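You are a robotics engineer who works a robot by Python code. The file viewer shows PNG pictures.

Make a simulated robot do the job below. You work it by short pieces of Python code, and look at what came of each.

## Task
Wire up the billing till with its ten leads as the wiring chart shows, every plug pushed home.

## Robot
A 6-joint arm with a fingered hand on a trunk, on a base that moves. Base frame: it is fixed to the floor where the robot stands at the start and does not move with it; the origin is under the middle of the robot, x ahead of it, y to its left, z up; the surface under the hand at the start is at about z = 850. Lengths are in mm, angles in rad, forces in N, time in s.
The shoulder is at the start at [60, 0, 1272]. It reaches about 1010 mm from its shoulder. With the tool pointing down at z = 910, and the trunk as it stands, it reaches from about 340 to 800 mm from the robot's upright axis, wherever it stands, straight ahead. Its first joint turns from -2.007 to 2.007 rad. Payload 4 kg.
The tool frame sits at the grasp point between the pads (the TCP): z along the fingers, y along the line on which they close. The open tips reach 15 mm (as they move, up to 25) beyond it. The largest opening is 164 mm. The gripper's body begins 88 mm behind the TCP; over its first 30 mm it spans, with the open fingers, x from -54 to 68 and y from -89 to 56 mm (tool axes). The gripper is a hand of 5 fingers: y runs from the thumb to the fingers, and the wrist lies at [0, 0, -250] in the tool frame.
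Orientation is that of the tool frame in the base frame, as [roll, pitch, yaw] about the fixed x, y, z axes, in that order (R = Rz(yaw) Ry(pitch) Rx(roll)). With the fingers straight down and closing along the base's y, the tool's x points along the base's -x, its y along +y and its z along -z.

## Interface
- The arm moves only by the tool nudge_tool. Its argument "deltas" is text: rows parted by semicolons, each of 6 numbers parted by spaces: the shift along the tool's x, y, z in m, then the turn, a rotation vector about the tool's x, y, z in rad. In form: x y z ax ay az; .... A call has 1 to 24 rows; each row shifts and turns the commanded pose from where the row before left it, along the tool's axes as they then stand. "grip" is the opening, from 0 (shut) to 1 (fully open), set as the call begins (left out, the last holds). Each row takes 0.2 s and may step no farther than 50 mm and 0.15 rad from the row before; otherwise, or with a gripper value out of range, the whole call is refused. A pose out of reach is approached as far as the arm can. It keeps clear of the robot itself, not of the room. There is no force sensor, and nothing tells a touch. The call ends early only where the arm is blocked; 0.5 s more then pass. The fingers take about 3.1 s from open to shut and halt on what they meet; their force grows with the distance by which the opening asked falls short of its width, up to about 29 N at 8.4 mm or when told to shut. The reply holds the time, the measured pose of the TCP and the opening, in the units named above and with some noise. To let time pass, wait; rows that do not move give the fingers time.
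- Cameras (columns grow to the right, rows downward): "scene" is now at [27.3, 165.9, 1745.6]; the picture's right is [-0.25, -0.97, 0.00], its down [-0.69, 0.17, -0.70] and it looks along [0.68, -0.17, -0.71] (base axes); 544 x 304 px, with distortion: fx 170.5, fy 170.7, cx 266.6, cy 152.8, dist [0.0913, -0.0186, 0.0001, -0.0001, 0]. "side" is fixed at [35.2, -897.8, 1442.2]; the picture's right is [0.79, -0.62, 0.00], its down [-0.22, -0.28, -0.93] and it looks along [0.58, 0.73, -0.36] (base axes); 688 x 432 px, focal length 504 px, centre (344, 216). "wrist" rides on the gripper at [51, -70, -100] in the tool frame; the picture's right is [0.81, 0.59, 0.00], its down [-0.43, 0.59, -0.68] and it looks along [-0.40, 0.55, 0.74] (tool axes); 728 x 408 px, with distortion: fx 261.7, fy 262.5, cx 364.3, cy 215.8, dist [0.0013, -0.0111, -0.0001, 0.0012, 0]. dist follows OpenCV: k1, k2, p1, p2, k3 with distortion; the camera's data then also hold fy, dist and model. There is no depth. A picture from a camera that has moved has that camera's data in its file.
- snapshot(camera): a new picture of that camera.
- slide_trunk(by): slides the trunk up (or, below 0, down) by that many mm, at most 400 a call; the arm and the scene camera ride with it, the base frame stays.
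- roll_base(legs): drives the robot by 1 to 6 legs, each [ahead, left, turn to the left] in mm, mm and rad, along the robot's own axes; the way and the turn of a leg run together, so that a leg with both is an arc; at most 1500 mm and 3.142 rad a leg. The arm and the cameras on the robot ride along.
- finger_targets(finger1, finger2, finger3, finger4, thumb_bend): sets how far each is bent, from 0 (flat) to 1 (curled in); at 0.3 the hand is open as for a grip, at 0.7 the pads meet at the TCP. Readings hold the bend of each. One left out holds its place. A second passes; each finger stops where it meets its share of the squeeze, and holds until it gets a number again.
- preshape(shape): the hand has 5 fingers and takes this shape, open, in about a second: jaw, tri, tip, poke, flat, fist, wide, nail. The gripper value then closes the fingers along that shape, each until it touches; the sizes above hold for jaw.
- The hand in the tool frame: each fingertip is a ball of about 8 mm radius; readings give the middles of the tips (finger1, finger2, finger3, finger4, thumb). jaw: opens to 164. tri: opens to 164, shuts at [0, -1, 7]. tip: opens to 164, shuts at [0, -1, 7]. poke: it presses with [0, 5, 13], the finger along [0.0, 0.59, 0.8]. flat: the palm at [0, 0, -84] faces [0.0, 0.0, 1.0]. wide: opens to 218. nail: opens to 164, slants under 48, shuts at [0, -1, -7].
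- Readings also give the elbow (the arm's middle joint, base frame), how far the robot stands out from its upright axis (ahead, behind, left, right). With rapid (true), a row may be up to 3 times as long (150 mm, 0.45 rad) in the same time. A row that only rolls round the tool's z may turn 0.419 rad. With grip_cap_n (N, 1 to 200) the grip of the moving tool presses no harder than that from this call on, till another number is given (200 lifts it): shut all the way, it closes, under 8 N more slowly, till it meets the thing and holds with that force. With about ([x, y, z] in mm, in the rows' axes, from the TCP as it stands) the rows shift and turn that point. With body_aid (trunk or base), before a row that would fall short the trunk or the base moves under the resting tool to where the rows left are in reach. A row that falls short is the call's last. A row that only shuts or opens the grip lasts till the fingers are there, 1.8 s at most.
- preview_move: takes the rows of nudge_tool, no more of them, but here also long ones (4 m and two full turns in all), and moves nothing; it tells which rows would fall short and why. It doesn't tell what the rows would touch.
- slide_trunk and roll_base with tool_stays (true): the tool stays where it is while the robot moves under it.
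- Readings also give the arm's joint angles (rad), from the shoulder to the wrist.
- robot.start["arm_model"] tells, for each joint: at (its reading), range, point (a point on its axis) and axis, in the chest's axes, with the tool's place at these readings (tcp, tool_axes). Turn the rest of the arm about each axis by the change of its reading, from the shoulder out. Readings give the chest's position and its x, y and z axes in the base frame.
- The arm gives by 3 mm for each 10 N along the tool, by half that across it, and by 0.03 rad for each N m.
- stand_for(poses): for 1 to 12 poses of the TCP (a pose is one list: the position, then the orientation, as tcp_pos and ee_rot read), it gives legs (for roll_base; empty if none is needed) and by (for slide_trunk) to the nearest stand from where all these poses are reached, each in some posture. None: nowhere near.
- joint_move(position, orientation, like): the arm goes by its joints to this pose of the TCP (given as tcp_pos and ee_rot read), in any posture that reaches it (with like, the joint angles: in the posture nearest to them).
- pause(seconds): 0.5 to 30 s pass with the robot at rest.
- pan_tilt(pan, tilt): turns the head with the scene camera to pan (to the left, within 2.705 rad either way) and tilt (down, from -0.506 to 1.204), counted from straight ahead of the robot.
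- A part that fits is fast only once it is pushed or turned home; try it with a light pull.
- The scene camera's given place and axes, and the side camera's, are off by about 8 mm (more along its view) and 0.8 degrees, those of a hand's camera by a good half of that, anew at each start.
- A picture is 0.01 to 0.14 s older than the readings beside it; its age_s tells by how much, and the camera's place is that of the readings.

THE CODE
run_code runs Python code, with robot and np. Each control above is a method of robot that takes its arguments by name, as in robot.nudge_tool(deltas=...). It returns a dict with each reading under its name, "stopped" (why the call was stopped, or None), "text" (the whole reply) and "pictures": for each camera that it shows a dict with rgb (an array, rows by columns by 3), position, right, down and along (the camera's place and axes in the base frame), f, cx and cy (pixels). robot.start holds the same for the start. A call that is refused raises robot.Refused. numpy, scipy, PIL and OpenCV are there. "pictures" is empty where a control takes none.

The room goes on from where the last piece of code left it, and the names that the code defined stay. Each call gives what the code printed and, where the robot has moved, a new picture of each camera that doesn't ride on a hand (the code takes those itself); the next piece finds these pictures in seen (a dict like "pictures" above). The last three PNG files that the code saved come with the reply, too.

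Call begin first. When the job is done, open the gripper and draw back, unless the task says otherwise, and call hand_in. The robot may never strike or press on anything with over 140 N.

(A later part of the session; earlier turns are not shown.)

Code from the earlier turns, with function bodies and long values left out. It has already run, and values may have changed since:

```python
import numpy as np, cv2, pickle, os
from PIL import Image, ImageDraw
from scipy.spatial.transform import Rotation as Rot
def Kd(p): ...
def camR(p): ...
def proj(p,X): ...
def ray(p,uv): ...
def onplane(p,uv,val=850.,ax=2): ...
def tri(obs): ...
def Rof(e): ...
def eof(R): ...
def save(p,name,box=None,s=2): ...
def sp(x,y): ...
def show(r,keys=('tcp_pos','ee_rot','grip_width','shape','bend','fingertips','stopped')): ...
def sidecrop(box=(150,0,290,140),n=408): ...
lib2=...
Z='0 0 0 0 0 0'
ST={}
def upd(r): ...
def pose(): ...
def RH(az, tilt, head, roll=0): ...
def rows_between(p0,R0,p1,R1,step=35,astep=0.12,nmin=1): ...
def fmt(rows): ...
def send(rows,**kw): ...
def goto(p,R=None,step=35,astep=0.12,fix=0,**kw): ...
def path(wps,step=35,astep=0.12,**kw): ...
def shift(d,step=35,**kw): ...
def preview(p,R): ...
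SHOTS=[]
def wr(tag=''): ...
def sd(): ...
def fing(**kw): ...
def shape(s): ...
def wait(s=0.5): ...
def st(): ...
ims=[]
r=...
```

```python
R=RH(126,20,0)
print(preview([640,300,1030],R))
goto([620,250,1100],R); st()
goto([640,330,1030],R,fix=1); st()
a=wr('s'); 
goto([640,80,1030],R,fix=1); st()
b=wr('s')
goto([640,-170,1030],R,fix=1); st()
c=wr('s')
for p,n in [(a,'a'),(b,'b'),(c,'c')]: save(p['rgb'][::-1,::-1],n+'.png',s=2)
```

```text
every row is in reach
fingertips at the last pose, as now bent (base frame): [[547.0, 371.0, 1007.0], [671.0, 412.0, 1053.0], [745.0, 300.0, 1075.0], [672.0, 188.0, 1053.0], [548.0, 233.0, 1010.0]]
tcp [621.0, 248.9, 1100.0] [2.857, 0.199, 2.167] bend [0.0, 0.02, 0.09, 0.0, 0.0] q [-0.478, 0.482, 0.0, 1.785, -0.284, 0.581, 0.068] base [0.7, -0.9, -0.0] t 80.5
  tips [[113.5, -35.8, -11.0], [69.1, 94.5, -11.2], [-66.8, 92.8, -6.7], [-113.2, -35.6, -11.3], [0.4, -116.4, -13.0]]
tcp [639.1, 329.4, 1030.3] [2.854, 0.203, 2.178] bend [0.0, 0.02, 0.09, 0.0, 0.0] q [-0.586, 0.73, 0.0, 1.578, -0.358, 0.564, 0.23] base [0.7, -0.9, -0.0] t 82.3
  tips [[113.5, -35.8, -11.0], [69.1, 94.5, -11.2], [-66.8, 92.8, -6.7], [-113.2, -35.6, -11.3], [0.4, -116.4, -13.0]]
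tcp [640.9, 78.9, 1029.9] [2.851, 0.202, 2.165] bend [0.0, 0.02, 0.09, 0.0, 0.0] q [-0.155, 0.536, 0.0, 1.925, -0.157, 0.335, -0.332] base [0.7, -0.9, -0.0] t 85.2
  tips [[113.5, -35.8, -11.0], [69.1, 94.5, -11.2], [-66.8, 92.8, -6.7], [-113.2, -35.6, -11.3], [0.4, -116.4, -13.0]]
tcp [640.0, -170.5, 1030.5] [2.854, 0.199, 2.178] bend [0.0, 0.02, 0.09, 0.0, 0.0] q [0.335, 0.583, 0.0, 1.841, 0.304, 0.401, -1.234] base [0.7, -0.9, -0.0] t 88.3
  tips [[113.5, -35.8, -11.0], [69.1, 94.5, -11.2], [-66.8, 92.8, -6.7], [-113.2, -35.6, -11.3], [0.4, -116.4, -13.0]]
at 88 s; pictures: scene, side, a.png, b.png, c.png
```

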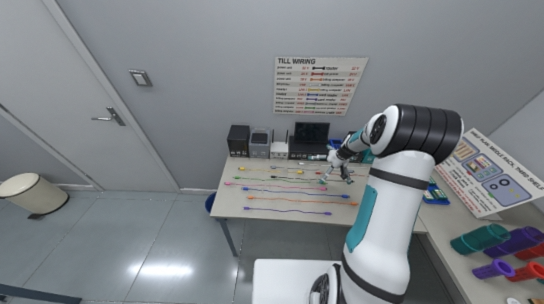

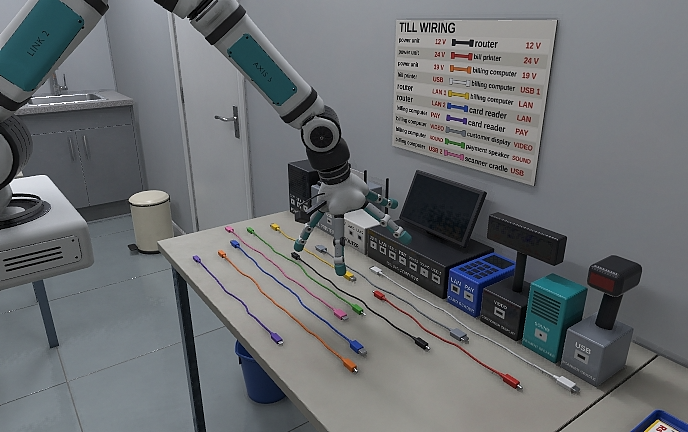

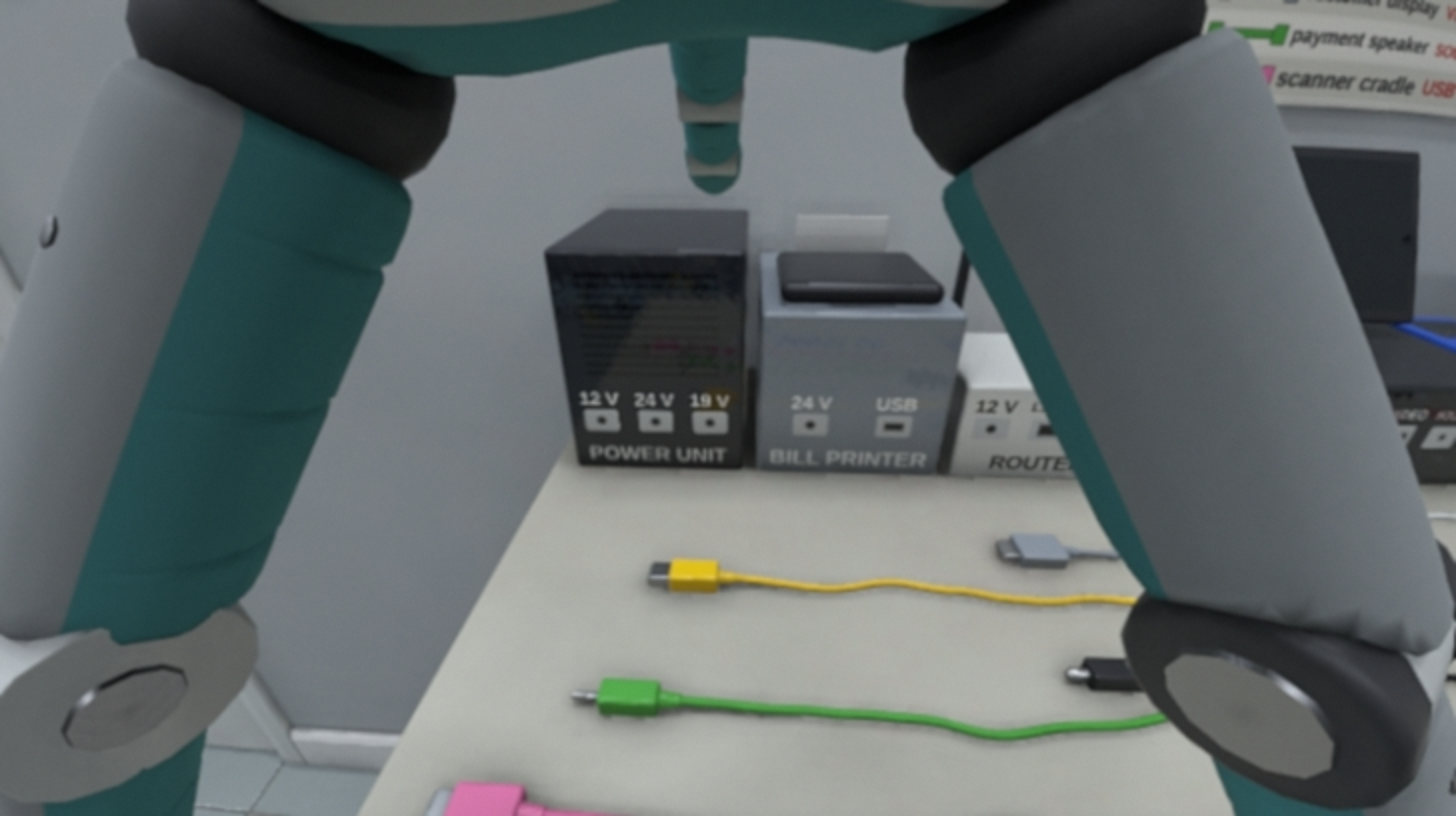

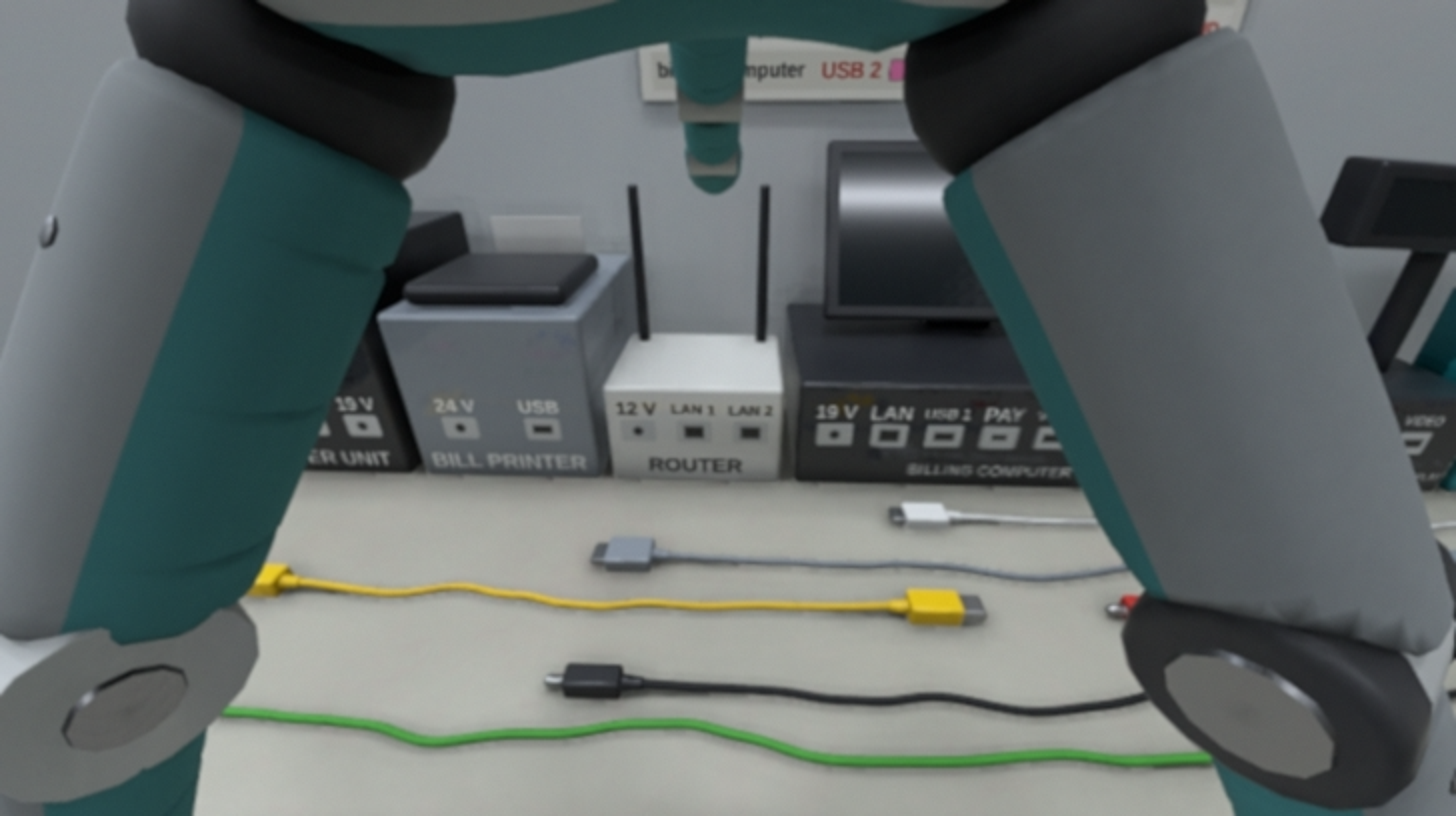

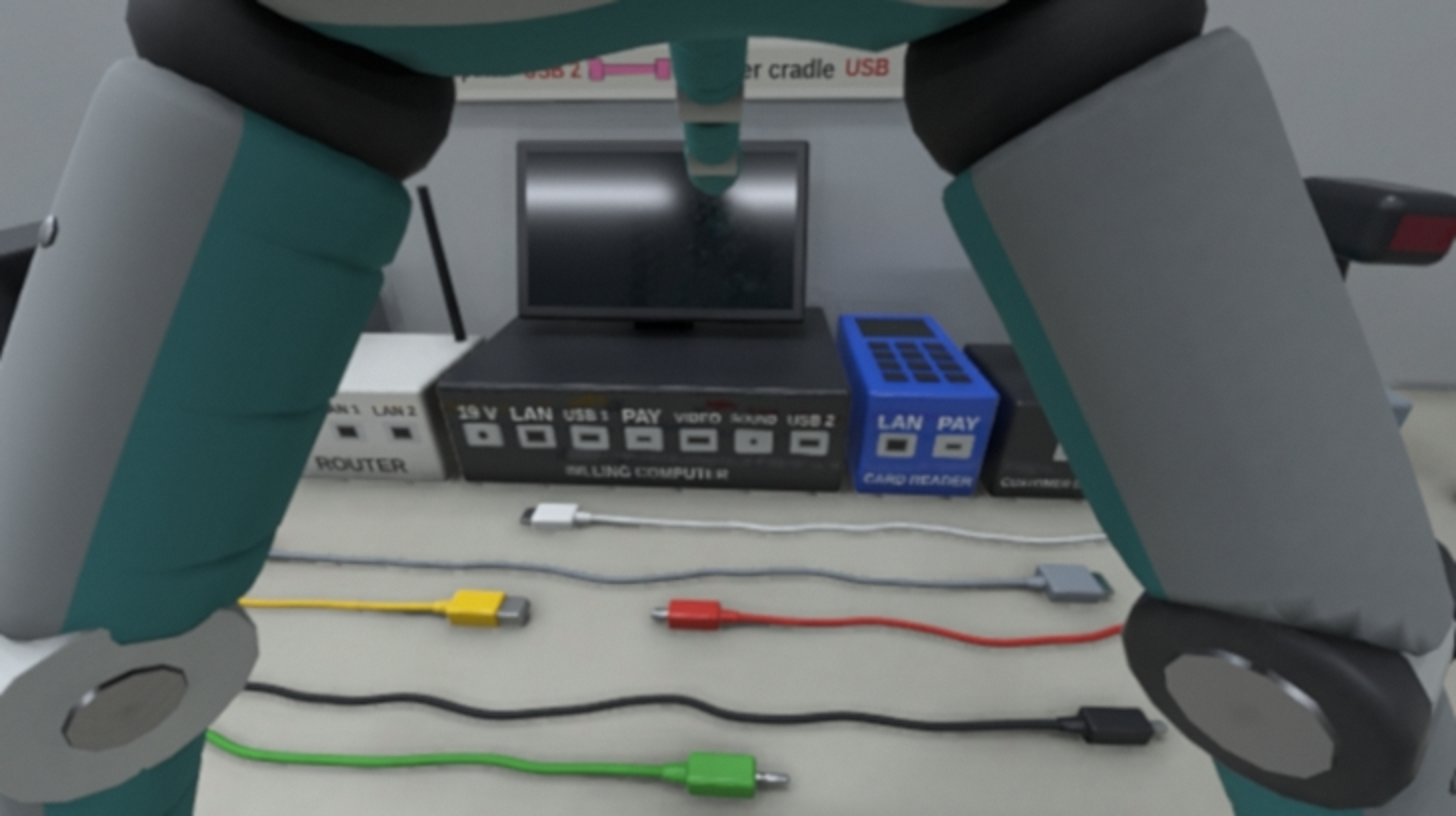

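```python
def flip(p):
    q=dict(p); H,W=p['rgb'].shape[:2]
    q['rgb']=np.ascontiguousarray(p['rgb'][::-1,::-1]); q['right']=-p['right']; q['down']=-p['down']
    q['cx']=W-1-p['cx']; q['cy']=H-1-p['cy']; d=np.array(p['dist'],float); d[2:4]*=-1; q['dist']=d
    return q
views=[([690,-400,1000],25,-10,0),([700,-330,970],30,-10,0),([700,-200,960],30,0,0),([690,-120,980],25,25,0),([690,-100,980],25,-25,0),([720,-100,1010],5,0,0),
([680,-60,990],30,0,15),([680,-60,990],30,0,-15),([700,-40,960],35,0,0),([700,100,960],30,0,0),([700,100,980],20,30,0),([700,100,980],20,-30,0),([720,120,1020],0,0,0),([700,250,960],30,0,0),([700,370,960],30,10,0),([640,300,1000],10,-25,0)]
for p,t,h,ro in views:
    r=goto(p,RH(126,t,h,ro)); wait(0.5)
    w=wr('cal'); print(w['id'],np.round(w['tcp']-p,1),np.round(Rot.from_matrix(w['R']@RH(126,t,h,ro).T).as_rotvec(),4),w['age_s'])
    if r['stopped']: break
cal=[flip(w) for w in SHOTS if w['tag'] in('cal','s')]
save(np.vstack([np.hstack([cal[i]['rgb'] for i in (3,4)]),np.hstack([cal[i]['rgb'] for i in (5,8)]),np.hstack([cal[i]['rgb'] for i in (12,17)])]),'a.png',s=1)
```

```text
6 [ 1.4 -1.4 -2.8] [-0.002 -0.001 -0.003] 0.02
7 [-1.4 -0.2  1.4] [ 0.003  0.002 -0.003] 0.041
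8 [-1.3  2.1  0. ] [-0.003  0.001  0.003] 0.04
9 [-2.  -1.7  0.7] [ 0.001 -0.003 -0.001] 0.032
10 [ 2.9  1.1 -1.6] [-0.003  0.007 -0.001] 0.032
11 [-0.8  0.   1.1] [ 0.004 -0.007  0.003] 0.034
12 [-0.3  2.9  0.1] [-0.006  0.003 -0.009] 0.015
13 [ 1.  -0.6 -1.1] [ 0.227 -0.009  0.011] 0.018
14 [-17.6 -20.2  26.5] [-0.04   0.075  0.004] 0.034
15 [-1.2 -1.5  1.2] [ 0.002 -0.001  0.002] 0.041
16 [ -2.    1.1 -17. ] [ 0.03  -0.155 -0.423] 0.034
17 [-1.2  1.2  0. ] [-0.007  0.001 -0.004] 0.047
18 [-12.5 -14.6 -25.5] [-0.087 -0.238 -0.323] 0.041
19 [-1.2  1.8 -0.6] [ 0.003 -0.004  0.003] 0.016
20 [-0.1 -1.6  0.5] [-0.003  0.002 -0.002] 0.042
21 [ 2.7  7.9 -2.8] [-0.023 -0.051  0.051] 0.033
at 120 s; pictures: scene, side, a.png
```

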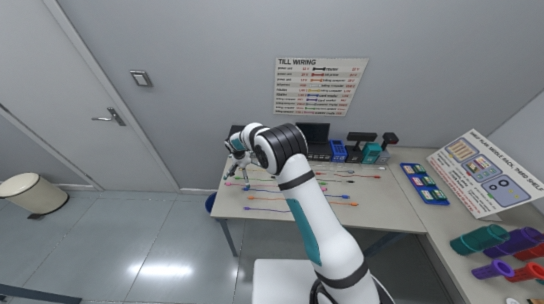

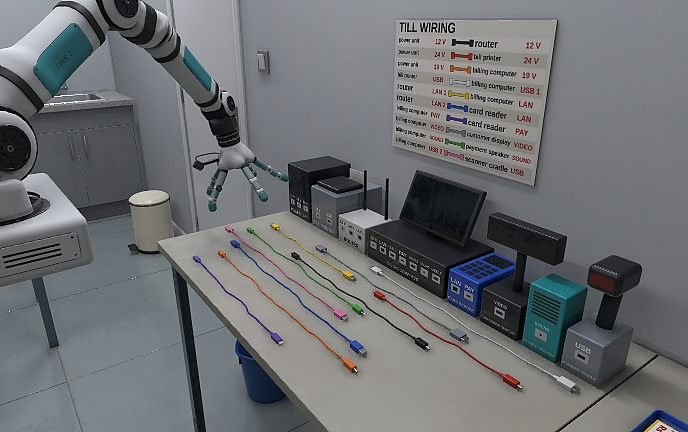

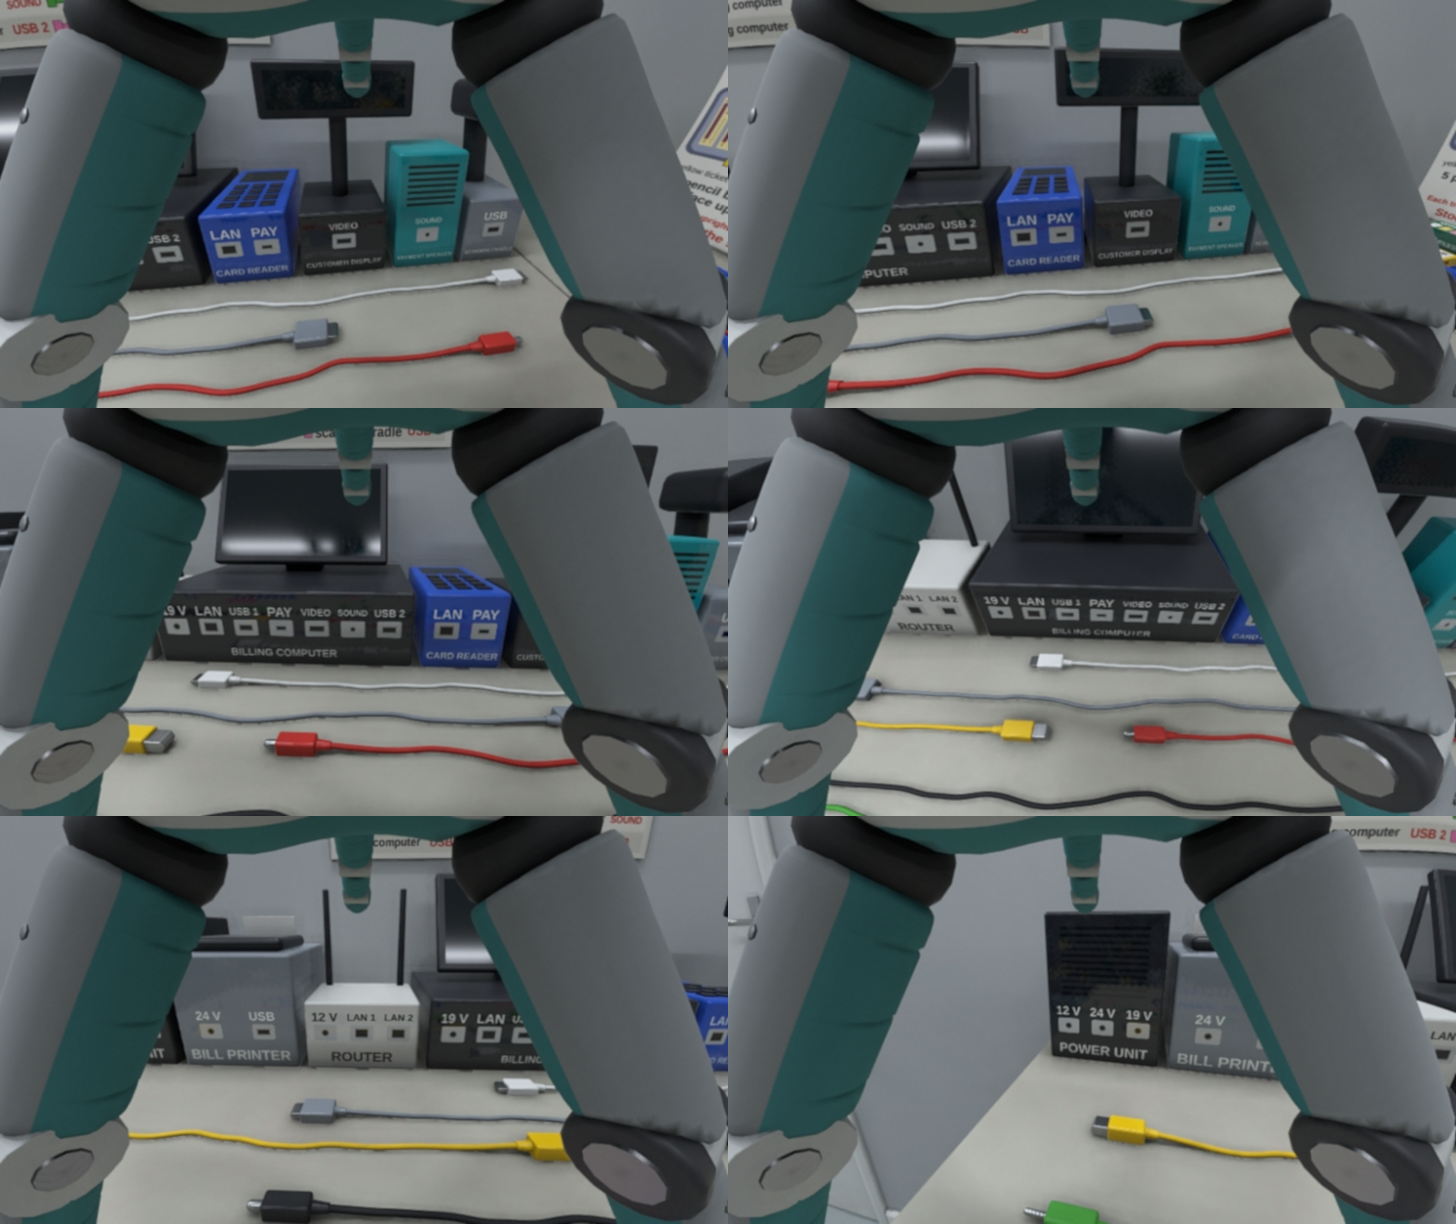

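```python
from scipy.optimize import least_squares
F={w['id']:flip(w) for w in SHOTS if w['tag'] in('cal','s')}
def h(x,y): return ((x+.5)/2-.5,(y+.5)/2-.5)
X,e=tri([(F[3],h(810,425)),(F[4],h(460,428))]); print(X,e)
X2,e=tri([(F[4],h(750,433)),(F[5],h(401,433))]); print(X2,e)
X3,e=tri([(F[5],h(897,445)),(F[6],(231,250))]); print(X3,e)
def onface(p,uv):
    v=ray(p,uv)[0]; n=np.array([1,-(X[0]-X3[0])/(X[1]-X3[1]),0]); t=((X-p['position'])@n)/(v@n); return p['position']+t*v
init={'pwr12':(3,h(602,420)),'pwr24':(3,h(655,421)),'pwr19':(3,h(710,422)),'prn24':(3,h(810,425)),'prnUSB':(3,h(894,427)),
'rtr12':(4,h(639,431)),'rtrL1':(4,h(693,432)),'rtrL2':(4,h(750,433)),'cmp19':(5,h(483,435)),'cmpLAN':(5,h(536,436)),'cmpU1':(5,h(590,438)),'cmpPAY':(5,h(644,439)),'cmpVID':(5,h(699,440)),'cmpSND':(5,h(753,441)),'cmpU2':(5,h(809,443)),
'crdLAN':(6,(231,250)),'crdPAY':(6,(266,246)),'dspVID':(6,(344,241)),'spkSND':(6,(427,234)),'scnUSB':(6,(493,229))}
SK={k:onface(F[i],uv) for k,(i,uv) in init.items()}
for k,v in SK.items(): print(k,v.round(1))
tiles=[]
for i,p in F.items():
    im=p['rgb'].copy()
    for k,v in SK.items():
        uv=proj(p,v)[0]
        if 0<uv[0]<728 and 0<uv[1]<408: cv2.circle(im,(int(round(uv[0])),int(round(uv[1]))),1,(255,0,0),-1)
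    tiles.append(im[130:300,130:600])
tiles+= [np.zeros_like(tiles[0])]*2
save(np.vstack([np.hstack(tiles[i:i+3]) for i in range(0,21,3)]),'a.png',s=1)
```

```text
[847.077 271.41  893.509] [np.float64(0.5905114113675063), np.float64(0.5938463249561817)]
[837.963  62.978 891.815] [np.float64(0.961467430526429), np.float64(0.9557485864124907)]
[ 821.866 -284.623  892.486] [np.float64(0.17662748335405776), np.float64(0.23461492976383247)]
pwr12 [854.  423.5 894.4]
pwr24 [852.2 384.3 894.6]
pwr19 [850.4 343.9 894.9]
prn24 [847.1 271.5 894.5]
prnUSB [844.4 211.5 894.6]
rtr12 [841.2 141.8 893.3]
rtrL1 [839.5 103.3 893.4]
rtrL2 [837.6  63.  893.6]
cmp19 [834.9   3.3 890.8]
cmpLAN [833.2 -34.9 891.3]
cmpU1 [831.4 -73.3 891. ]
cmpPAY [ 829.7 -111.4  891.5]
cmpVID [ 828.  -149.7  892. ]
cmpSND [ 826.3 -187.   892.5]
cmpU2 [ 824.6 -225.3  892.3]
crdLAN [ 821.9 -284.6  892.2]
crdPAY [ 820.3 -319.9  894. ]
dspVID [ 816.5 -401.9  893.3]
spkSND [ 812.3 -496.1  894.6]
scnUSB [ 808.6 -576.7  894.9]
at 120 s; pictures: a.png
```

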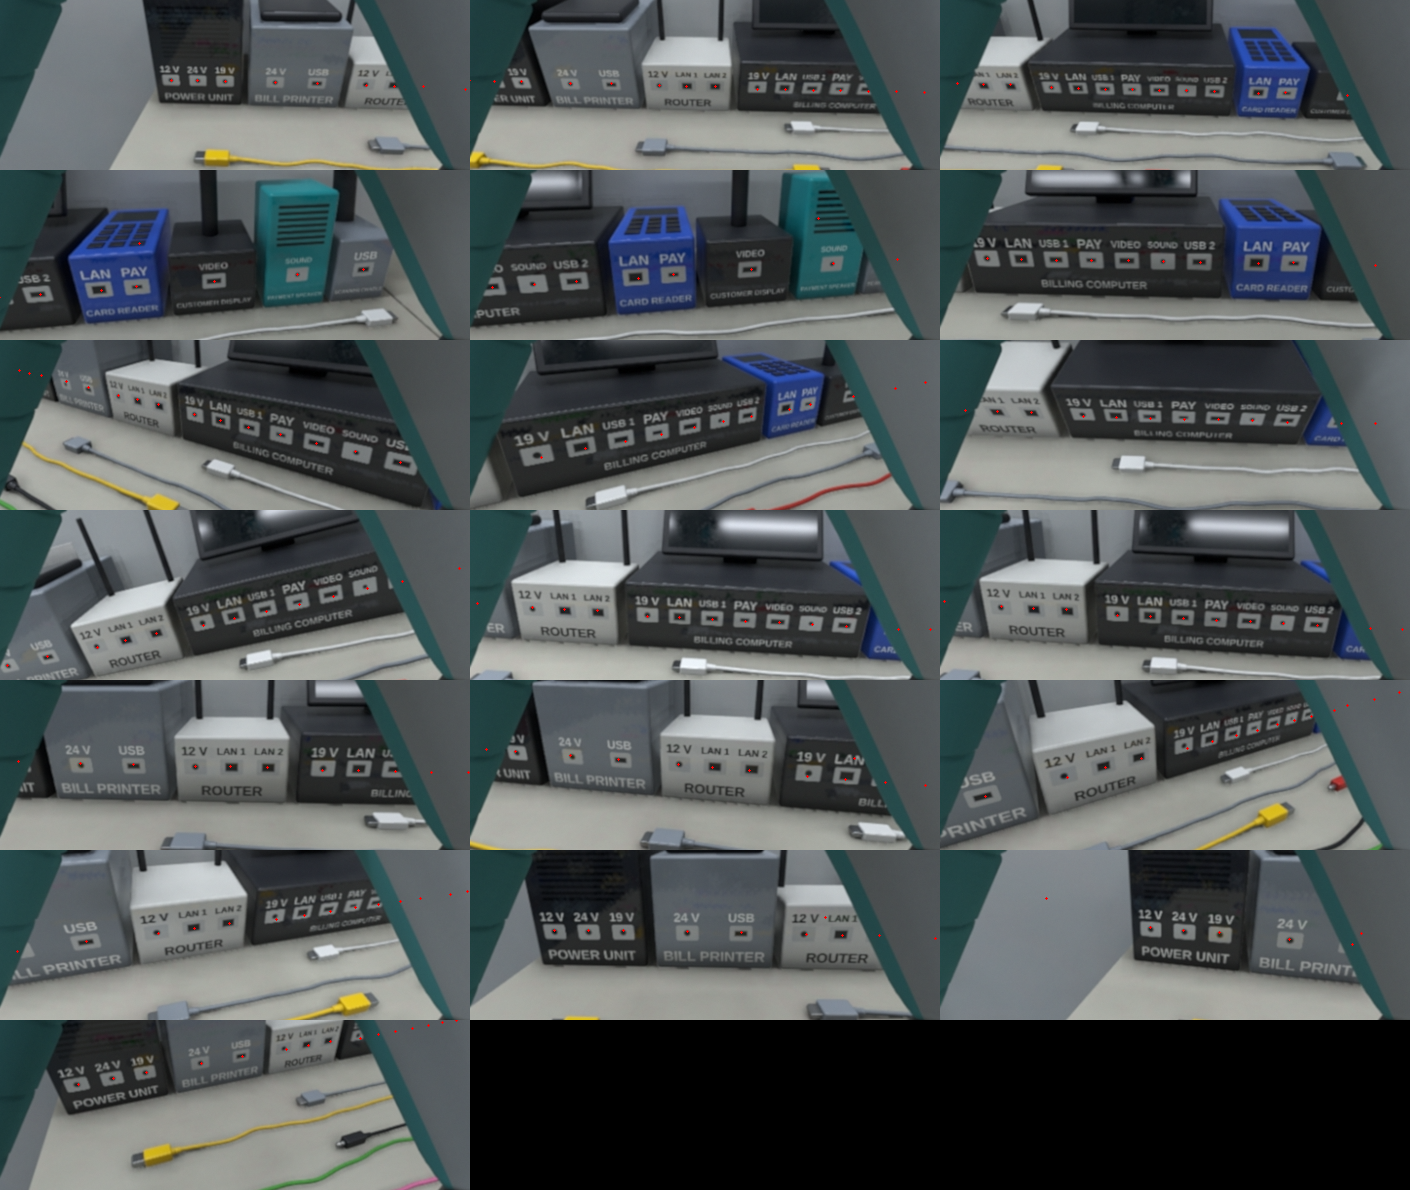

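```python
from scipy import ndimage as ndi
FH=np.radians(-2.5)
def faceaxes(fh=None):
    fh=FH if fh is None else fh
    n=np.array([np.cos(fh),np.sin(fh),0]); l=np.array([-np.sin(fh),np.cos(fh),0]); return n,l,np.array([0,0,1.])
def rectify(p,C,ex,ey,w,h,res=0.25,interp=cv2.INTER_CUBIC):
    a=(np.arange(int(w/res))-(int(w/res)-1)/2)*res; b=(np.arange(int(h/res))-(int(h/res)-1)/2)*res
    A,B=np.meshgrid(a,b); P=np.array(C)+A[...,None]*ex+B[...,None]*ey
    uv=fproj(p,P.reshape(-1,3)).reshape(len(b),len(a),2).astype(np.float32)
    return cv2.remap(p['rgb'],uv[...,0],uv[...,1],interp),A,B,uv
def fproj(p,X):
    K,d=Kd(p); Xc=(np.atleast_2d(X)-p['position'])@camR(p); x=Xc[:,0]/Xc[:,2]; y=Xc[:,1]/Xc[:,2]; r2=x*x+y*y
    k=1+d[0]*r2+d[1]*r2*r2
    xd=x*k+2*d[2]*x*y+d[3]*(r2+2*x*x); yd=y*k+d[2]*(r2+2*y*y)+2*d[3]*x*y
    return np.c_[K[0,0]*xd+K[0,2],K[1,1]*yd+K[1,2]]
HOLE={'12':(6,6),'24':(6,6),'19':(6,6),'USB':(13,6),'U1':(13,6),'U2':(13,6),'L1':(12.5,9),'L2':(12.5,9),'LAN':(12.5,9),'PAY':(9,3.5),'VID':(15,6),'SND':(4.5,4.5)}
def findhole(p,k,C=None,srch=5):
    C=SK[k] if C is None else C
    n,l,u=faceaxes(); im,A,B,uv=rectify(p,C,-l,-u,40,34)
    g=im.astype(np.float32).mean(2); hw,hh=HOLE[k[3:]]
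    a=A[28:-28,32:-32]; b=B[28:-28,32:-32]
    T=(((abs(a)>hw/2)|(abs(b)>hh/2))).astype(np.float32)
    m=(abs(a)<max(hw/2+2.5,6))&(abs(b)<max(hh/2+2.5,5.5))
    ys,xs=np.where(m); T=cv2.GaussianBlur(T,(0,0),3)[ys.min():ys.max()+1,xs.min():xs.max()+1]
    c=cv2.matchTemplate(g,T,cv2.TM_CCOEFF_NORMED); cy,cx=(np.array(c.shape)-1)/2
    Y,X_=np.indices(c.shape); cm=np.where((abs(Y-cy)<=srch*4)&(abs(X_-cx)<=srch*4),c,-1)
    j,i=np.unravel_index(cm.argmax(),c.shape); sc=c[j,i]
    if not(0<j<c.shape[0]-1 and 0<i<c.shape[1]-1): return None,0,None
    di=0.5*(c[j,i-1]-c[j,i+1])/(c[j,i-1]-2*sc+c[j,i+1]-1e-9); dj=0.5*(c[j-1,i]-c[j+1,i])/(c[j-1,i]-2*sc+c[j+1,i]-1e-9)
    P=C-l*(i+di-cx)*.25-u*(j+dj-cy)*.25
    return fproj(p,P)[0],float(sc),P
def inclear(uv):
    x,y=uv; return 110<y<400 and 215-(y-110)*0.42<x<465+(y-110)*0.45
OBS=[]
for i,p in F.items():
    for k in SK:
        uv=fproj(p,SK[k])[0]
        if (SK[k]-p['position'])@p['along']>100 and inclear(uv):
            o,sc,P=findhole(p,k)
            if sc>0.8: OBS.append((i,k,o,sc))
print(len(OBS),{k:sum(o[1]==k for o in OBS) for k in SK})
# nominal mount (flipped camera) in tool frame
ms=[(p['R'].T@(p['position']-p['tcp']),p['R'].T@camR(p)) for p in F.values()]
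c0=np.mean([m[0] for m in ms],0); Rc0=Rot.from_matrix([m[1] for m in ms]).mean().as_matrix()
print(c0,np.std([m[0] for m in ms],0),Rc0,np.max([Rot.from_matrix(Rc0.T@m[1]).magnitude() for m in ms]))
keys=list(SK); ids=list(F)
def campose(p,mount,dp=np.zeros(6)):
    q=dict(p); Rt=Rot.from_rotvec(dp[3:]).as_matrix()@p['R']
    Rc=Rt@Rc0@Rot.from_rotvec(mount[3:6]).as_matrix()
    q['position']=p['tcp']+dp[:3]+Rt@(c0+mount[:3]); q['right'],q['down'],q['along']=Rc.T
    return q
def res(x,sp=0.5,sr=0.002):
    mount=x[:6]; P=x[6:66].reshape(20,3); D=x[66:].reshape(-1,6)
    cams={i:campose(F[i],mount,D[j]) for j,i in enumerate(ids)}
    r=[(fproj(cams[i],P[keys.index(k)])[0]-o)/0.2 for i,k,o,sc in OBS]
    return np.r_[np.ravel(r),(D[:,:3]/sp).ravel(),(D[:,3:]/sr).ravel(),mount[:3]/5,mount[3:]/0.01,(P-np.array([SK[k] for k in keys])).ravel()/30]
x0=np.r_[np.zeros(6),np.ravel([SK[k] for k in keys]),np.zeros(6*len(ids))]
sol=least_squares(res,x0,loss='soft_l1',x_scale='jac',max_nfev=30)
x=sol.x; cov=np.linalg.inv(sol.jac.T@sol.jac)
print('mount',x[:3],x[3:6]*1000,'sd',np.sqrt(np.diag(cov))[:6]*[1,1,1,1000,1000,1000])
print('pix rms',res(x)[:2*len(OBS)].std()*.2); D=x[66:].reshape(-1,6); print('pose dev',D.std(0)*[1,1,1,1e3,1e3,1e3])
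for k,v in zip(keys,x[6:66].reshape(20,3)): print(k,v.round(1))
```

```text
155 {'pwr12': 4, 'pwr24': 4, 'pwr19': 5, 'prn24': 8, 'prnUSB': 10, 'rtr12': 12, 'rtrL1': 13, 'rtrL2': 12, 'cmp19': 13, 'cmpLAN': 13, 'cmpU1': 11, 'cmpPAY': 10, 'cmpVID': 8, 'cmpSND': 9, 'cmpU2': 8, 'crdLAN': 5, 'crdPAY': 5, 'dspVID': 2, 'spkSND': 2, 'scnUSB': 1}
[  51.279  -68.925 -100.024] [0.853 0.554 0.645] [[-0.809  0.432 -0.398]
 [-0.588 -0.595  0.548]
 [ 0.     0.678  0.735]] 0.004564188507168988
mount [-7.303  2.204 -0.858] [-3.603  3.4    4.868] sd [0.927 0.777 1.185 2.38  1.391 0.95 ]
pix rms 0.05617310488049126
pose dev [0.301 0.407 0.33  1.019 0.712 0.93 ]
pwr12 [859.7 418.3 895.5]
pwr24 [857.5 378.3 895.6]
pwr19 [855.6 338.4 895.6]
prn24 [852.2 265.7 895.6]
prnUSB [849.4 205.7 895.6]
rtr12 [846.1 136.9 895.6]
rtrL1 [844.1  96.9 895.6]
rtrL2 [842.3  57.  895.6]
cmp19 [839.5  -1.8 895.6]
cmpLAN [837.7 -39.7 895.6]
cmpU1 [836.2 -77.6 895.4]
cmpPAY [ 834.4 -115.5  895.5]
cmpVID [ 832.9 -153.5  895.3]
cmpSND [ 831.2 -191.5  895.2]
cmpU2 [ 829.5 -229.5  895.1]
crdLAN [ 827.4 -288.4  894.8]
crdPAY [ 825.1 -326.5  895.1]
dspVID [ 821.9 -407.7  894.8]
spkSND [ 817.5 -503.   894.8]
scnUSB [ 808.4 -579.7  898.3]
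at 120 s; pictures: none, as the robot has not moved
```

```python
def mkpose(p,w):
    # tool pose implied by the picture's pose; w = weight of it against the TCP reading
    Rt=camR(p)@Rc0.T; t=p['position']-Rt@c0
    q=dict(p); q['tcp']=w*t+(1-w)*p['tcp']; q['R']=Rot.from_rotvec(w*Rot.from_matrix(Rt@p['R'].T).as_rotvec()).as_matrix()@p['R']; return q
F0=dict(F)
for w in [0,0.5,1]:
    F={i:mkpose(p,w) for i,p in F0.items()}
    f=lambda x: res(x,1.0,0.004)
    s=least_squares(f,x,x_scale='jac',max_nfev=15); D=s.x[66:].reshape(-1,6)
    print(w,'mount',s.x[:3],s.x[3:6]*1e3,'cost',s.cost,'dev',D.std(0)*[1,1,1,1e3,1e3,1e3], s.x[6:9],s.x[6+30:9+30])
F=F0
for i,p in F.items(): print(i,p['R'].T@(p['position']-p['tcp'])-c0, Rot.from_matrix(Rc0.T@p['R'].T@camR(p)).as_rotvec()*1e3)
r=robot.snapshot(camera='wrist'); print(r.keys()); print(r['pictures']['wrist']['position'],robot.snapshot(camera='wrist')['pictures']['wrist']['position'],SHOTS[-1]['position'])
```

```text
0 mount [-6.694  1.983 -0.765] [-2.997  3.651  4.775] cost 16.595984378207238 dev [0.335 0.449 0.341 1.132 0.831 1.136] [859.544 418.569 895.281] [835.834 -77.366 895.273]
0.5 mount [-5.92   2.108 -0.308] [-0.769  3.913  4.771] cost 13.44373787801199 dev [0.311 0.344 0.251 0.59  0.663 0.908] [860.165 419.272 895.169] [836.103 -76.769 895.316]
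1 mount [-5.145  2.238  0.157] [1.46  4.179 4.764] cost 15.946076509458953 dev [0.4   0.455 0.364 0.533 1.066 0.941] [860.795 419.979 895.05 ] [836.378 -76.169 895.354]
3 [0.775 0.646 0.194] [1.08  2.657 3.19 ]
4 [0.106 0.095 0.056] [-1.962 -1.159 -1.509]
5 [-0.337 -1.04   1.381] [-0.429 -0.111 -2.618]
6 [ 0.313 -0.575 -0.71 ] [ 1.05  -1.155  0.649]
7 [ 0.099 -0.279 -0.474] [ 0.608 -0.099  0.168]
8 [-0.166  0.178  0.711] [ 1.298  1.605 -0.246]
9 [0.81  0.755 0.325] [-1.569  0.971 -1.538]
10 [ 1.478 -0.497 -0.694] [ 2.739  0.788 -0.579]
11 [ 0.034 -0.058 -0.096] [-0.153  1.762 -0.744]
12 [-1.444 -0.384  0.987] [ 0.061 -0.907 -1.17 ]
13 [-0.595 -0.229 -0.758] [-1.088 -0.381 -1.343]
14 [ 0.349  0.652 -0.659] [-0.76   0.837  0.04 ]
15 [ 1.271  0.919 -0.118] [-0.206  3.609 -1.517]
16 [-1.631  0.11  -0.419] [3.026 0.058 1.325]
17 [-0.122  0.045 -0.662] [ 1.3   -2.007  3.888]
18 [ 0.98  -0.393 -0.714] [-0.455 -2.075  0.914]
19 [-0.037  0.836  0.788] [-2.009 -0.927  1.284]
20 [-0.418  0.066  0.475] [-1.911 -0.763 -0.641]
21 [-1.465 -0.846  0.387] [-0.619 -2.705  0.445]
dict_keys(['stopped', 'text', 'taken', 'pictures'])
[ 544.   347.2 1074.6] [ 544.   347.2 1074.6] [ 544.   347.2 1074.6]
at 120 s; pictures: none, as the robot has not moved
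```

```python
F={i:mkpose(p,0.5) for i,p in F0.items()}
s=least_squares(lambda x: res(x,0.4,0.001),x,x_scale='jac',max_nfev=20); x=s.x
MOUNT=x[:6].copy(); print(MOUNT)
for k,v in zip(keys,x[6:66].reshape(20,3)): SK[k]=v.copy()
P=np.array([SK[k] for k in keys[:-1]]); co=np.polyfit(P[:,1],P[:,0],1); print(co,np.degrees(np.arctan(co[0])),(P[:,0]-np.polyval(co,P[:,1])).round(1),P[:,2].round(1))
FH=-np.arctan(co[0])
def cam(w): return campose(mkpose(flip(w),0.5),MOUNT)
def look(tag=''): return cam(wr(tag))
AM=robot.start['arm_model']; AQ=np.array(AM['at']); AP=np.array(AM['point']); AA=np.array(AM['axis']); AR=np.array(AM['range']); JI=[0,1,3,4,5,6]
def fk(q):
    R=np.eye(3); t=np.zeros(3); pts=[]
    for j,a in zip(JI,q):
        pts.append(R@AP[j]+t)
        Rj=Rot.from_rotvec(AA[j]/np.linalg.norm(AA[j])*(a-AQ[j])).as_matrix()
        t=t+R@(AP[j]-Rj@AP[j]); R=R@Rj
    return R@np.array(AM['tcp'])+t, R@np.array(AM['tool_axes']).T, np.array(pts)
def ik(p,R,chest,q0=None,hd=0):
    q0=np.array(ST['joint angles'])[JI] if q0 is None else q0
    Rz=Rot.from_euler('z',hd).as_matrix()
    def f(q):
        t,Rr,_=fk(q); return np.r_[Rz@t+chest-p,200*Rot.from_matrix(Rz@Rr@R.T).as_rotvec()]
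    s=least_squares(f,np.clip(q0,AR[JI,0]+1e-3,AR[JI,1]-1e-3),bounds=(AR[JI,0],AR[JI,1])); return s.x,np.linalg.norm(s.fun)
print(fk(np.array(ST['joint angles'])[JI])[0]+ST['chest position'],ST['tcp_pos'],ST['trunk travel left (down, up)'])
for cz in [1272,1100,1000,900]:
    print('chest',cz)
    for p,t,hh in [([820,0,900],30,0),([820,300,900],30,0),([760,0,900],30,0),([750,0,860],30,90),([750,0,860],30,-90),([500,0,860],30,90),([500,0,860],30,0),([620,0,860],30,0),([620,0,860],30,180)]:
        q,e=ik(np.array(p),RH(162,t,hh),np.array([0,0,cz]),np.array([0,0.5,1.5,0,0.8,np.clip(-1.2-np.radians(hh if hh<170 else -180),-2.9,2.9)])); print('  ',p,t,hh,q.round(2),round(e,1))
```

```text
[-6.734  2.232 -0.636 -0.001  0.004  0.005]
[  0.046 840.307] 2.6595291676357244 [ 0.8  0.4  0.3  0.1  0.  -0.1 -0.3 -0.3 -0.5 -0.7 -0.4 -0.5 -0.3 -0.3 -0.2  0.7 -0.2  0.6  0.8] [895.6 895.7 895.7 895.9 895.8 895.9 895.9 895.9 896.  896.  895.8 895.9 895.8 895.7 895.7 895.2 895.7 895.3 895.1]
[641.345 305.93  998.724] [642.7, 307.9, 997.2] [-804.0, 186.0]
chest 1272
   [820, 0, 900] 30 0 [-0.    1.13  1.28 -0.01  0.22 -1.25] 0.0
   [820, 300, 900] 30 0 [-0.44  1.33  0.86 -0.45  0.52 -0.47] 0.0
   [760, 0, 900] 30 0 [-0.    1.    1.55 -0.03  0.07 -1.23] 0.0
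   [750, 0, 860] 30 90 [ 0.15  1.77  0.12  0.47  1.41 -3.  ] 33.2
   [750, 0, 860] 30 -90 [-0.18  1.42  0.79 -0.58  1.11  0.81] 0.0
   [500, 0, 860] 30 90 [ 0.06  0.87  1.89  0.3   0.54 -3.  ] 86.0
   [500, 0, 860] 30 0 [-0.    0.83  2.33  0.01 -0.55 -1.26] 0.0
   [620, 0, 860] 30 0 [-0.    0.91  1.99  0.01 -0.28 -1.26] 0.0
   [620, 0, 860] 30 180 [-0.    1.36  0.92 -0.    1.39  1.89] 0.0
chest 1100
   [820, 0, 900] 30 0 [-0.    0.81  1.37 -0.01  0.44 -1.25] 0.0
   [820, 300, 900] 30 0 [-0.44  1.02  0.99 -0.35  0.68 -0.59] 0.0
   [760, 0, 900] 30 0 [-0.    0.66  1.63 -0.01  0.32 -1.25] 0.0
   [750, 0, 860] 30 90 [ 0.14  1.15  0.82  0.45  1.34 -3.  ] 34.1
   [750, 0, 860] 30 -90 [-0.18  1.07  0.99 -0.55  1.23  0.72] 0.0
   [500, 0, 860] 30 90 [ 0.1   0.45  2.02  0.33  0.8  -3.  ] 70.8
   [500, 0, 860] 30 0 [-0.    0.24  2.5   0.03 -0.12 -1.28] 0.0
   [620, 0, 860] 30 0 [-0.    0.46  2.13 -0.09  0.03 -1.17] 0.0
   [620, 0, 860] 30 180 [-0.    0.94  1.24  0.    1.41  1.89] 17.5
chest 1000
   [820, 0, 900] 30 0 [-0.    0.68  1.32 -0.    0.62 -1.25] 0.0
   [820, 300, 900] 30 0 [-0.44  0.92  0.92 -0.29  0.85 -0.67] 0.0
   [760, 0, 900] 30 0 [-0.    0.52  1.59 -0.    0.52 -1.25] 0.0
   [750, 0, 860] 30 90 [ 0.15  0.98  0.88  0.47  1.41 -3.  ] 23.2
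   [750, 0, 860] 30 -90 [-0.18  0.95  0.97 -0.53  1.36  0.64] 0.0
   [500, 0, 860] 30 90 [ 0.14  0.25  2.01  0.36  1.01 -3.  ] 59.1
   [500, 0, 860] 30 0 [-0.   -0.05  2.47 -0.02  0.2  -1.24] 0.0
   [620, 0, 860] 30 0 [-0.    0.24  2.11 -0.01  0.27 -1.24] 0.0
   [620, 0, 860] 30 180 [-0.    0.71  1.36  0.    1.41  1.89] 40.1
chest 900
   [820, 0, 900] 30 0 [-0.    0.61  1.19 -0.    0.82 -1.25] 0.0
   [820, 300, 900] 30 0 [-0.44  0.89  0.72 -0.25  1.07 -0.75] 0.0
   [760, 0, 900] 30 0 [-0.    0.42  1.47 -0.    0.73 -1.25] 0.0
   [750, 0, 860] 30 90 [ 0.16  0.8   0.97  0.49  1.41 -3.  ] 19.3
   [750, 0, 860] 30 -90 [-0.18  0.79  0.99 -0.52  1.41  0.57] 14.0
   [500, 0, 860] 30 90 [ 0.17  0.12  1.92  0.39  1.23 -3.  ] 45.9
   [500, 0, 860] 30 0 [-0.01 -0.25  2.36 -0.01  0.51 -1.25] 0.0
   [620, 0, 860] 30 0 [-0.    0.08  2.02 -0.01  0.51 -1.25] 0.0
   [620, 0, 860] 30 180 [-0.    0.51  1.43  0.    1.41  1.89] 68.9
at 120 s; pictures: none, as the robot has not moved
```

```python
sc=robot.snapshot(camera='scene')['pictures']['scene']; s1=sd()
print(tri([(sc,(255,260)),(s1,(40,173))]))
print(onplane(sc,[(210,216),(300,226),(425,234)]).round(0))
print(onplane(s1,[(85,222),(40,173)],960).round(0))
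pickle.dump((MOUNT,c0,Rc0,SK,FH),open('cal.pkl','wb'))
def zoom(p,C,r=40,s=5):
    uv=fproj(p,np.array(C,float))[0]; x0,y0=int(uv[0]-r),int(uv[1]-r*0.6)
    return np.array(Image.fromarray(p['rgb']).crop((x0,y0,x0+2*r,y0+int(1.2*r))).resize((2*r*s,int(1.2*r)*s),Image.BICUBIC))
C={i:cam(SHOTS[i]) for i in ids}
for i,uv in [(20,(398,314)),(15,(315,294)),(15,(280,390)),(8,(297,335)),(8,(213,272)),(7,(398,319))]: print(i,onplane(C[i],uv,856).round(0))
```

```text
(array([ 159.899,  221.144, 1165.662]), [np.float64(1.0664633345308583), np.float64(1.4268007645928023)])
[[ 433.  487.  850.]
 [ 379.   15.  850.]
 [ 358. -574.  850.]]
[[ 259.  466.  960.]
 [ 248. 1050.  960.]]
20 [[750. 345. 856.]]
15 [[769. 137. 856.]]
15 [[688. 143. 856.]]
8 [[ 724. -156.  856.]]
8 [[799. -56. 856.]]
7 [[ 744. -371.  856.]]
at 120 s; pictures: none, as the robot has not moved
```

```python
goto([640,280,1050],RH(126,5,0)); st()
r=upd(robot.slide_trunk(by=-200,tool_stays=True)); st(); print(ST['chest position'])
def go(p,R=None,tol=6,**kw):
    p=np.array(p,float); R=pose()[1] if R is None else R
    r=goto(p,R,**kw); p1,R1=pose(); e=np.linalg.norm(p1-p); a=Rot.from_matrix(R1.T@R).magnitude()
    if e>tol or a>0.04 or r['stopped']:
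        print('SHORT',np.round(p1-p,1),round(a,3),'q',ST['joint angles'],[l for l in r['text'].split('\n') if ':' not in l or 'row' in l]); raise RuntimeError('short')
    return r
CU=[]
for p in [[700,355,930],[660,380,930],[610,400,930],[570,310,930],[510,285,930],[720,140,930],[730,-50,930]]:
    go(p,RH(126,3,0)); CU.append(look('cu'))
tiles=[c['rgb'][100:400,164:564] for c in CU]+[np.zeros((300,400,3),np.uint8)]
save(np.vstack([np.hstack(tiles[:4]),np.hstack(tiles[4:8])]),'a.png',s=1)
```

```text
tcp [641.5, 299.0, 1008.9] [2.962, 0.158, 1.895] bend [0.0, 0.02, 0.09, 0.0, 0.0] q [-0.546, 0.813, 0.0, 1.473, 2.854, -0.73, -2.73] base [0.7, -0.9, -0.0] t 120.8
  tips [[113.5, -35.8, -11.0], [69.1, 94.5, -11.2], [-66.8, 92.8, -6.7], [-113.2, -35.6, -11.3], [0.4, -116.4, -13.0]]
tcp [641.6, 299.1, 1009.4] [2.962, 0.158, 1.893] bend [0.0, 0.02, 0.09, 0.0, 0.0] q [-0.546, 0.766, 0.0, 1.475, 2.868, -0.775, -2.747] base [0.7, -0.9, -0.0] t 121.8
  tips [[113.5, -35.8, -11.0], [69.1, 94.5, -11.2], [-66.8, 92.8, -6.7], [-113.2, -35.6, -11.3], [0.4, -116.4, -13.0]]
[3.5, 1.8, 1246.7]
SHORT [-49.1 -47.1  64.8] 0.311 q [-0.555, 0.824, 0.0, 1.414, 2.854, -0.784, -2.779] ['out of reach, approached as far as the arm can: row 1 (row 1: joint 4 at its end (1 is at the shoulder); short by 10.0 mm and 0.052 rad)']
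Traceback (most recent call last):
  File "code13", line 12, in <module>
    go(p,RH(126,3,0)); CU.append(look('cu'))
    ~~^^^^^^^^^^^^^^^
  File "code13", line 8, in go
    print('SHORT',np.round(p1-p,1),round(a,3),'q',ST['joint angles'],[l for l in r['text'].split('\n') if ':' not in l or 'row' in l]); raise RuntimeError('short')
                                                                                                                                        ^^^^^^^^^^^^^^^^^^^^^^^^^^^
RuntimeError: short
at 122 s; pictures: scene, side
```

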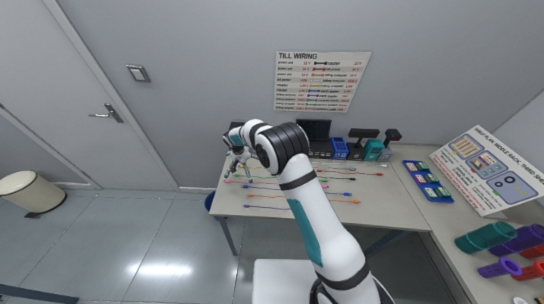

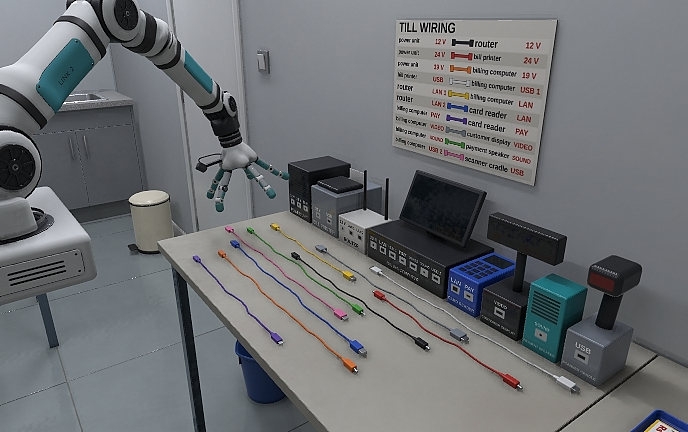

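```python
upd(robot.slide_trunk(by=150)); st()
def jm(p,R,q0=(0,0.5,1.6,0,0.8,-0.6)):
    q,e=ik(np.array(p,float),R,np.array(ST['chest position']),np.array(q0,float),hd=ST['robot x, y, heading'][2]); print('ik',q.round(2),round(e,1))
    return upd(robot.joint_move(position=list(map(float,p)),orientation=list(map(float,eof(R))),like=[float(v) for v in np.insert(q,2,0)]))
jm([600,200,1230],RH(126,0,0)); st()
upd(robot.slide_trunk(by=-150)); st()
upd(robot.slide_trunk(by=-180,tool_stays=True)); st(); print(ST['chest position'])
```

```text
tcp [651.4, 309.2, 1144.5] [2.971, 0.176, 1.941] bend [0.0, 0.02, 0.09, 0.0, 0.0] q [-0.555, 0.82, 0.0, 1.412, 2.855, -0.787, -2.78] base [0.7, -0.9, -0.0] t 124.8
  tips [[113.5, -35.8, -11.0], [69.1, 94.5, -11.2], [-66.8, 92.8, -6.7], [-113.2, -35.6, -11.3], [0.4, -116.4, -13.0]]
ik [-0.35  0.55  1.62 -0.    0.97 -0.27] 0.0
tcp [601.2, 199.5, 1229.8] [-3.141, 0.002, 2.197] bend [0.0, 0.02, 0.09, 0.0, 0.0] q [-0.353, 0.546, 0.0, 1.62, 0.0, 0.974, -0.274] base [0.7, -0.9, -0.0] t 130.2
  tips [[113.5, -35.8, -11.0], [69.1, 94.5, -11.2], [-66.8, 92.8, -6.7], [-113.2, -35.6, -11.3], [0.4, -116.4, -13.0]]
tcp [599.5, 200.9, 1081.8] [-3.141, 0.002, 2.197] bend [0.0, 0.02, 0.09, 0.0, 0.0] q [-0.353, 0.548, 0.0, 1.62, 0.0, 0.972, -0.274] base [0.7, -0.9, -0.0] t 132.6
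  tips [[113.5, -35.8, -11.0], [69.1, 94.5, -11.2], [-66.8, 92.8, -6.7], [-113.2, -35.6, -11.3], [0.4, -116.4, -13.0]]
tcp [600.4, 200.3, 1080.7] [-3.141, 0.001, 2.197] bend [0.0, 0.02, 0.09, 0.0, 0.0] q [-0.353, 0.391, 0.0, 1.388, 0.0, 1.363, -0.274] base [0.7, -0.9, -0.0] t 135.9
  tips [[113.5, -35.8, -11.0], [69.1, 94.5, -11.2], [-66.8, 92.8, -6.7], [-113.2, -35.6, -11.3], [0.4, -116.4, -13.0]]
[2.7, 1.2, 1065.7]
at 136 s; pictures: scene, side
```

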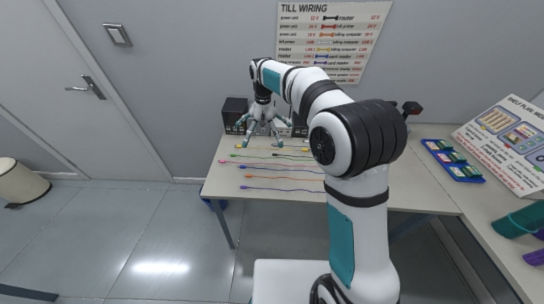

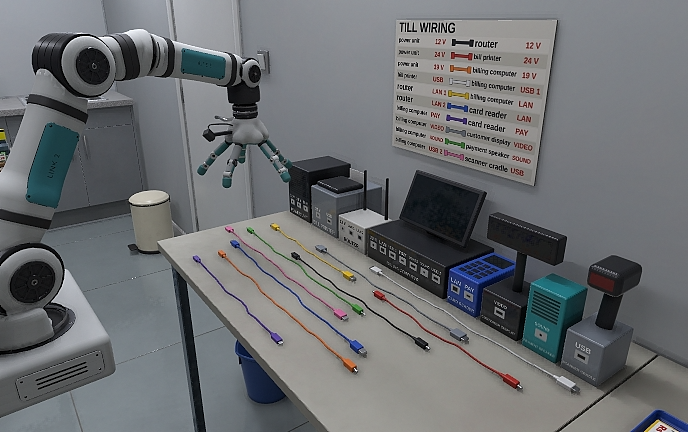

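```python
fing(finger3=0.35)
go([600,250,950],RH(126,10,0))
CU=[]
for p in [[720,345,895],[660,375,895],[610,420,895],[570,315,895],[510,280,895],[735,137,895],[665,143,895],[735,-50,905]]:
    go(p,RH(126,10,0)); CU.append(look('cu'))
tiles=[c['rgb'][130:330,234:494] for c in CU]
save(np.vstack([np.hstack(tiles[:4]),np.hstack(tiles[4:8])]),'a.png',s=1.6); st()
```

```text
tcp [738.0, -48.8, 902.8] [3.003, 0.1, 2.194] bend [0.0, 0.02, 0.35, 0.0, 0.0] q [0.079, 0.714, 0.0, 1.351, 0.017, 0.902, -0.717] base [0.7, -0.9, -0.0] t 148.6
  tips [[113.5, -35.8, -11.0], [69.1, 94.5, -11.2], [-46.8, 64.3, 6.2], [-113.2, -35.6, -11.3], [0.4, -116.4, -13.0]]
at 149 s; pictures: scene, side, a.png
```

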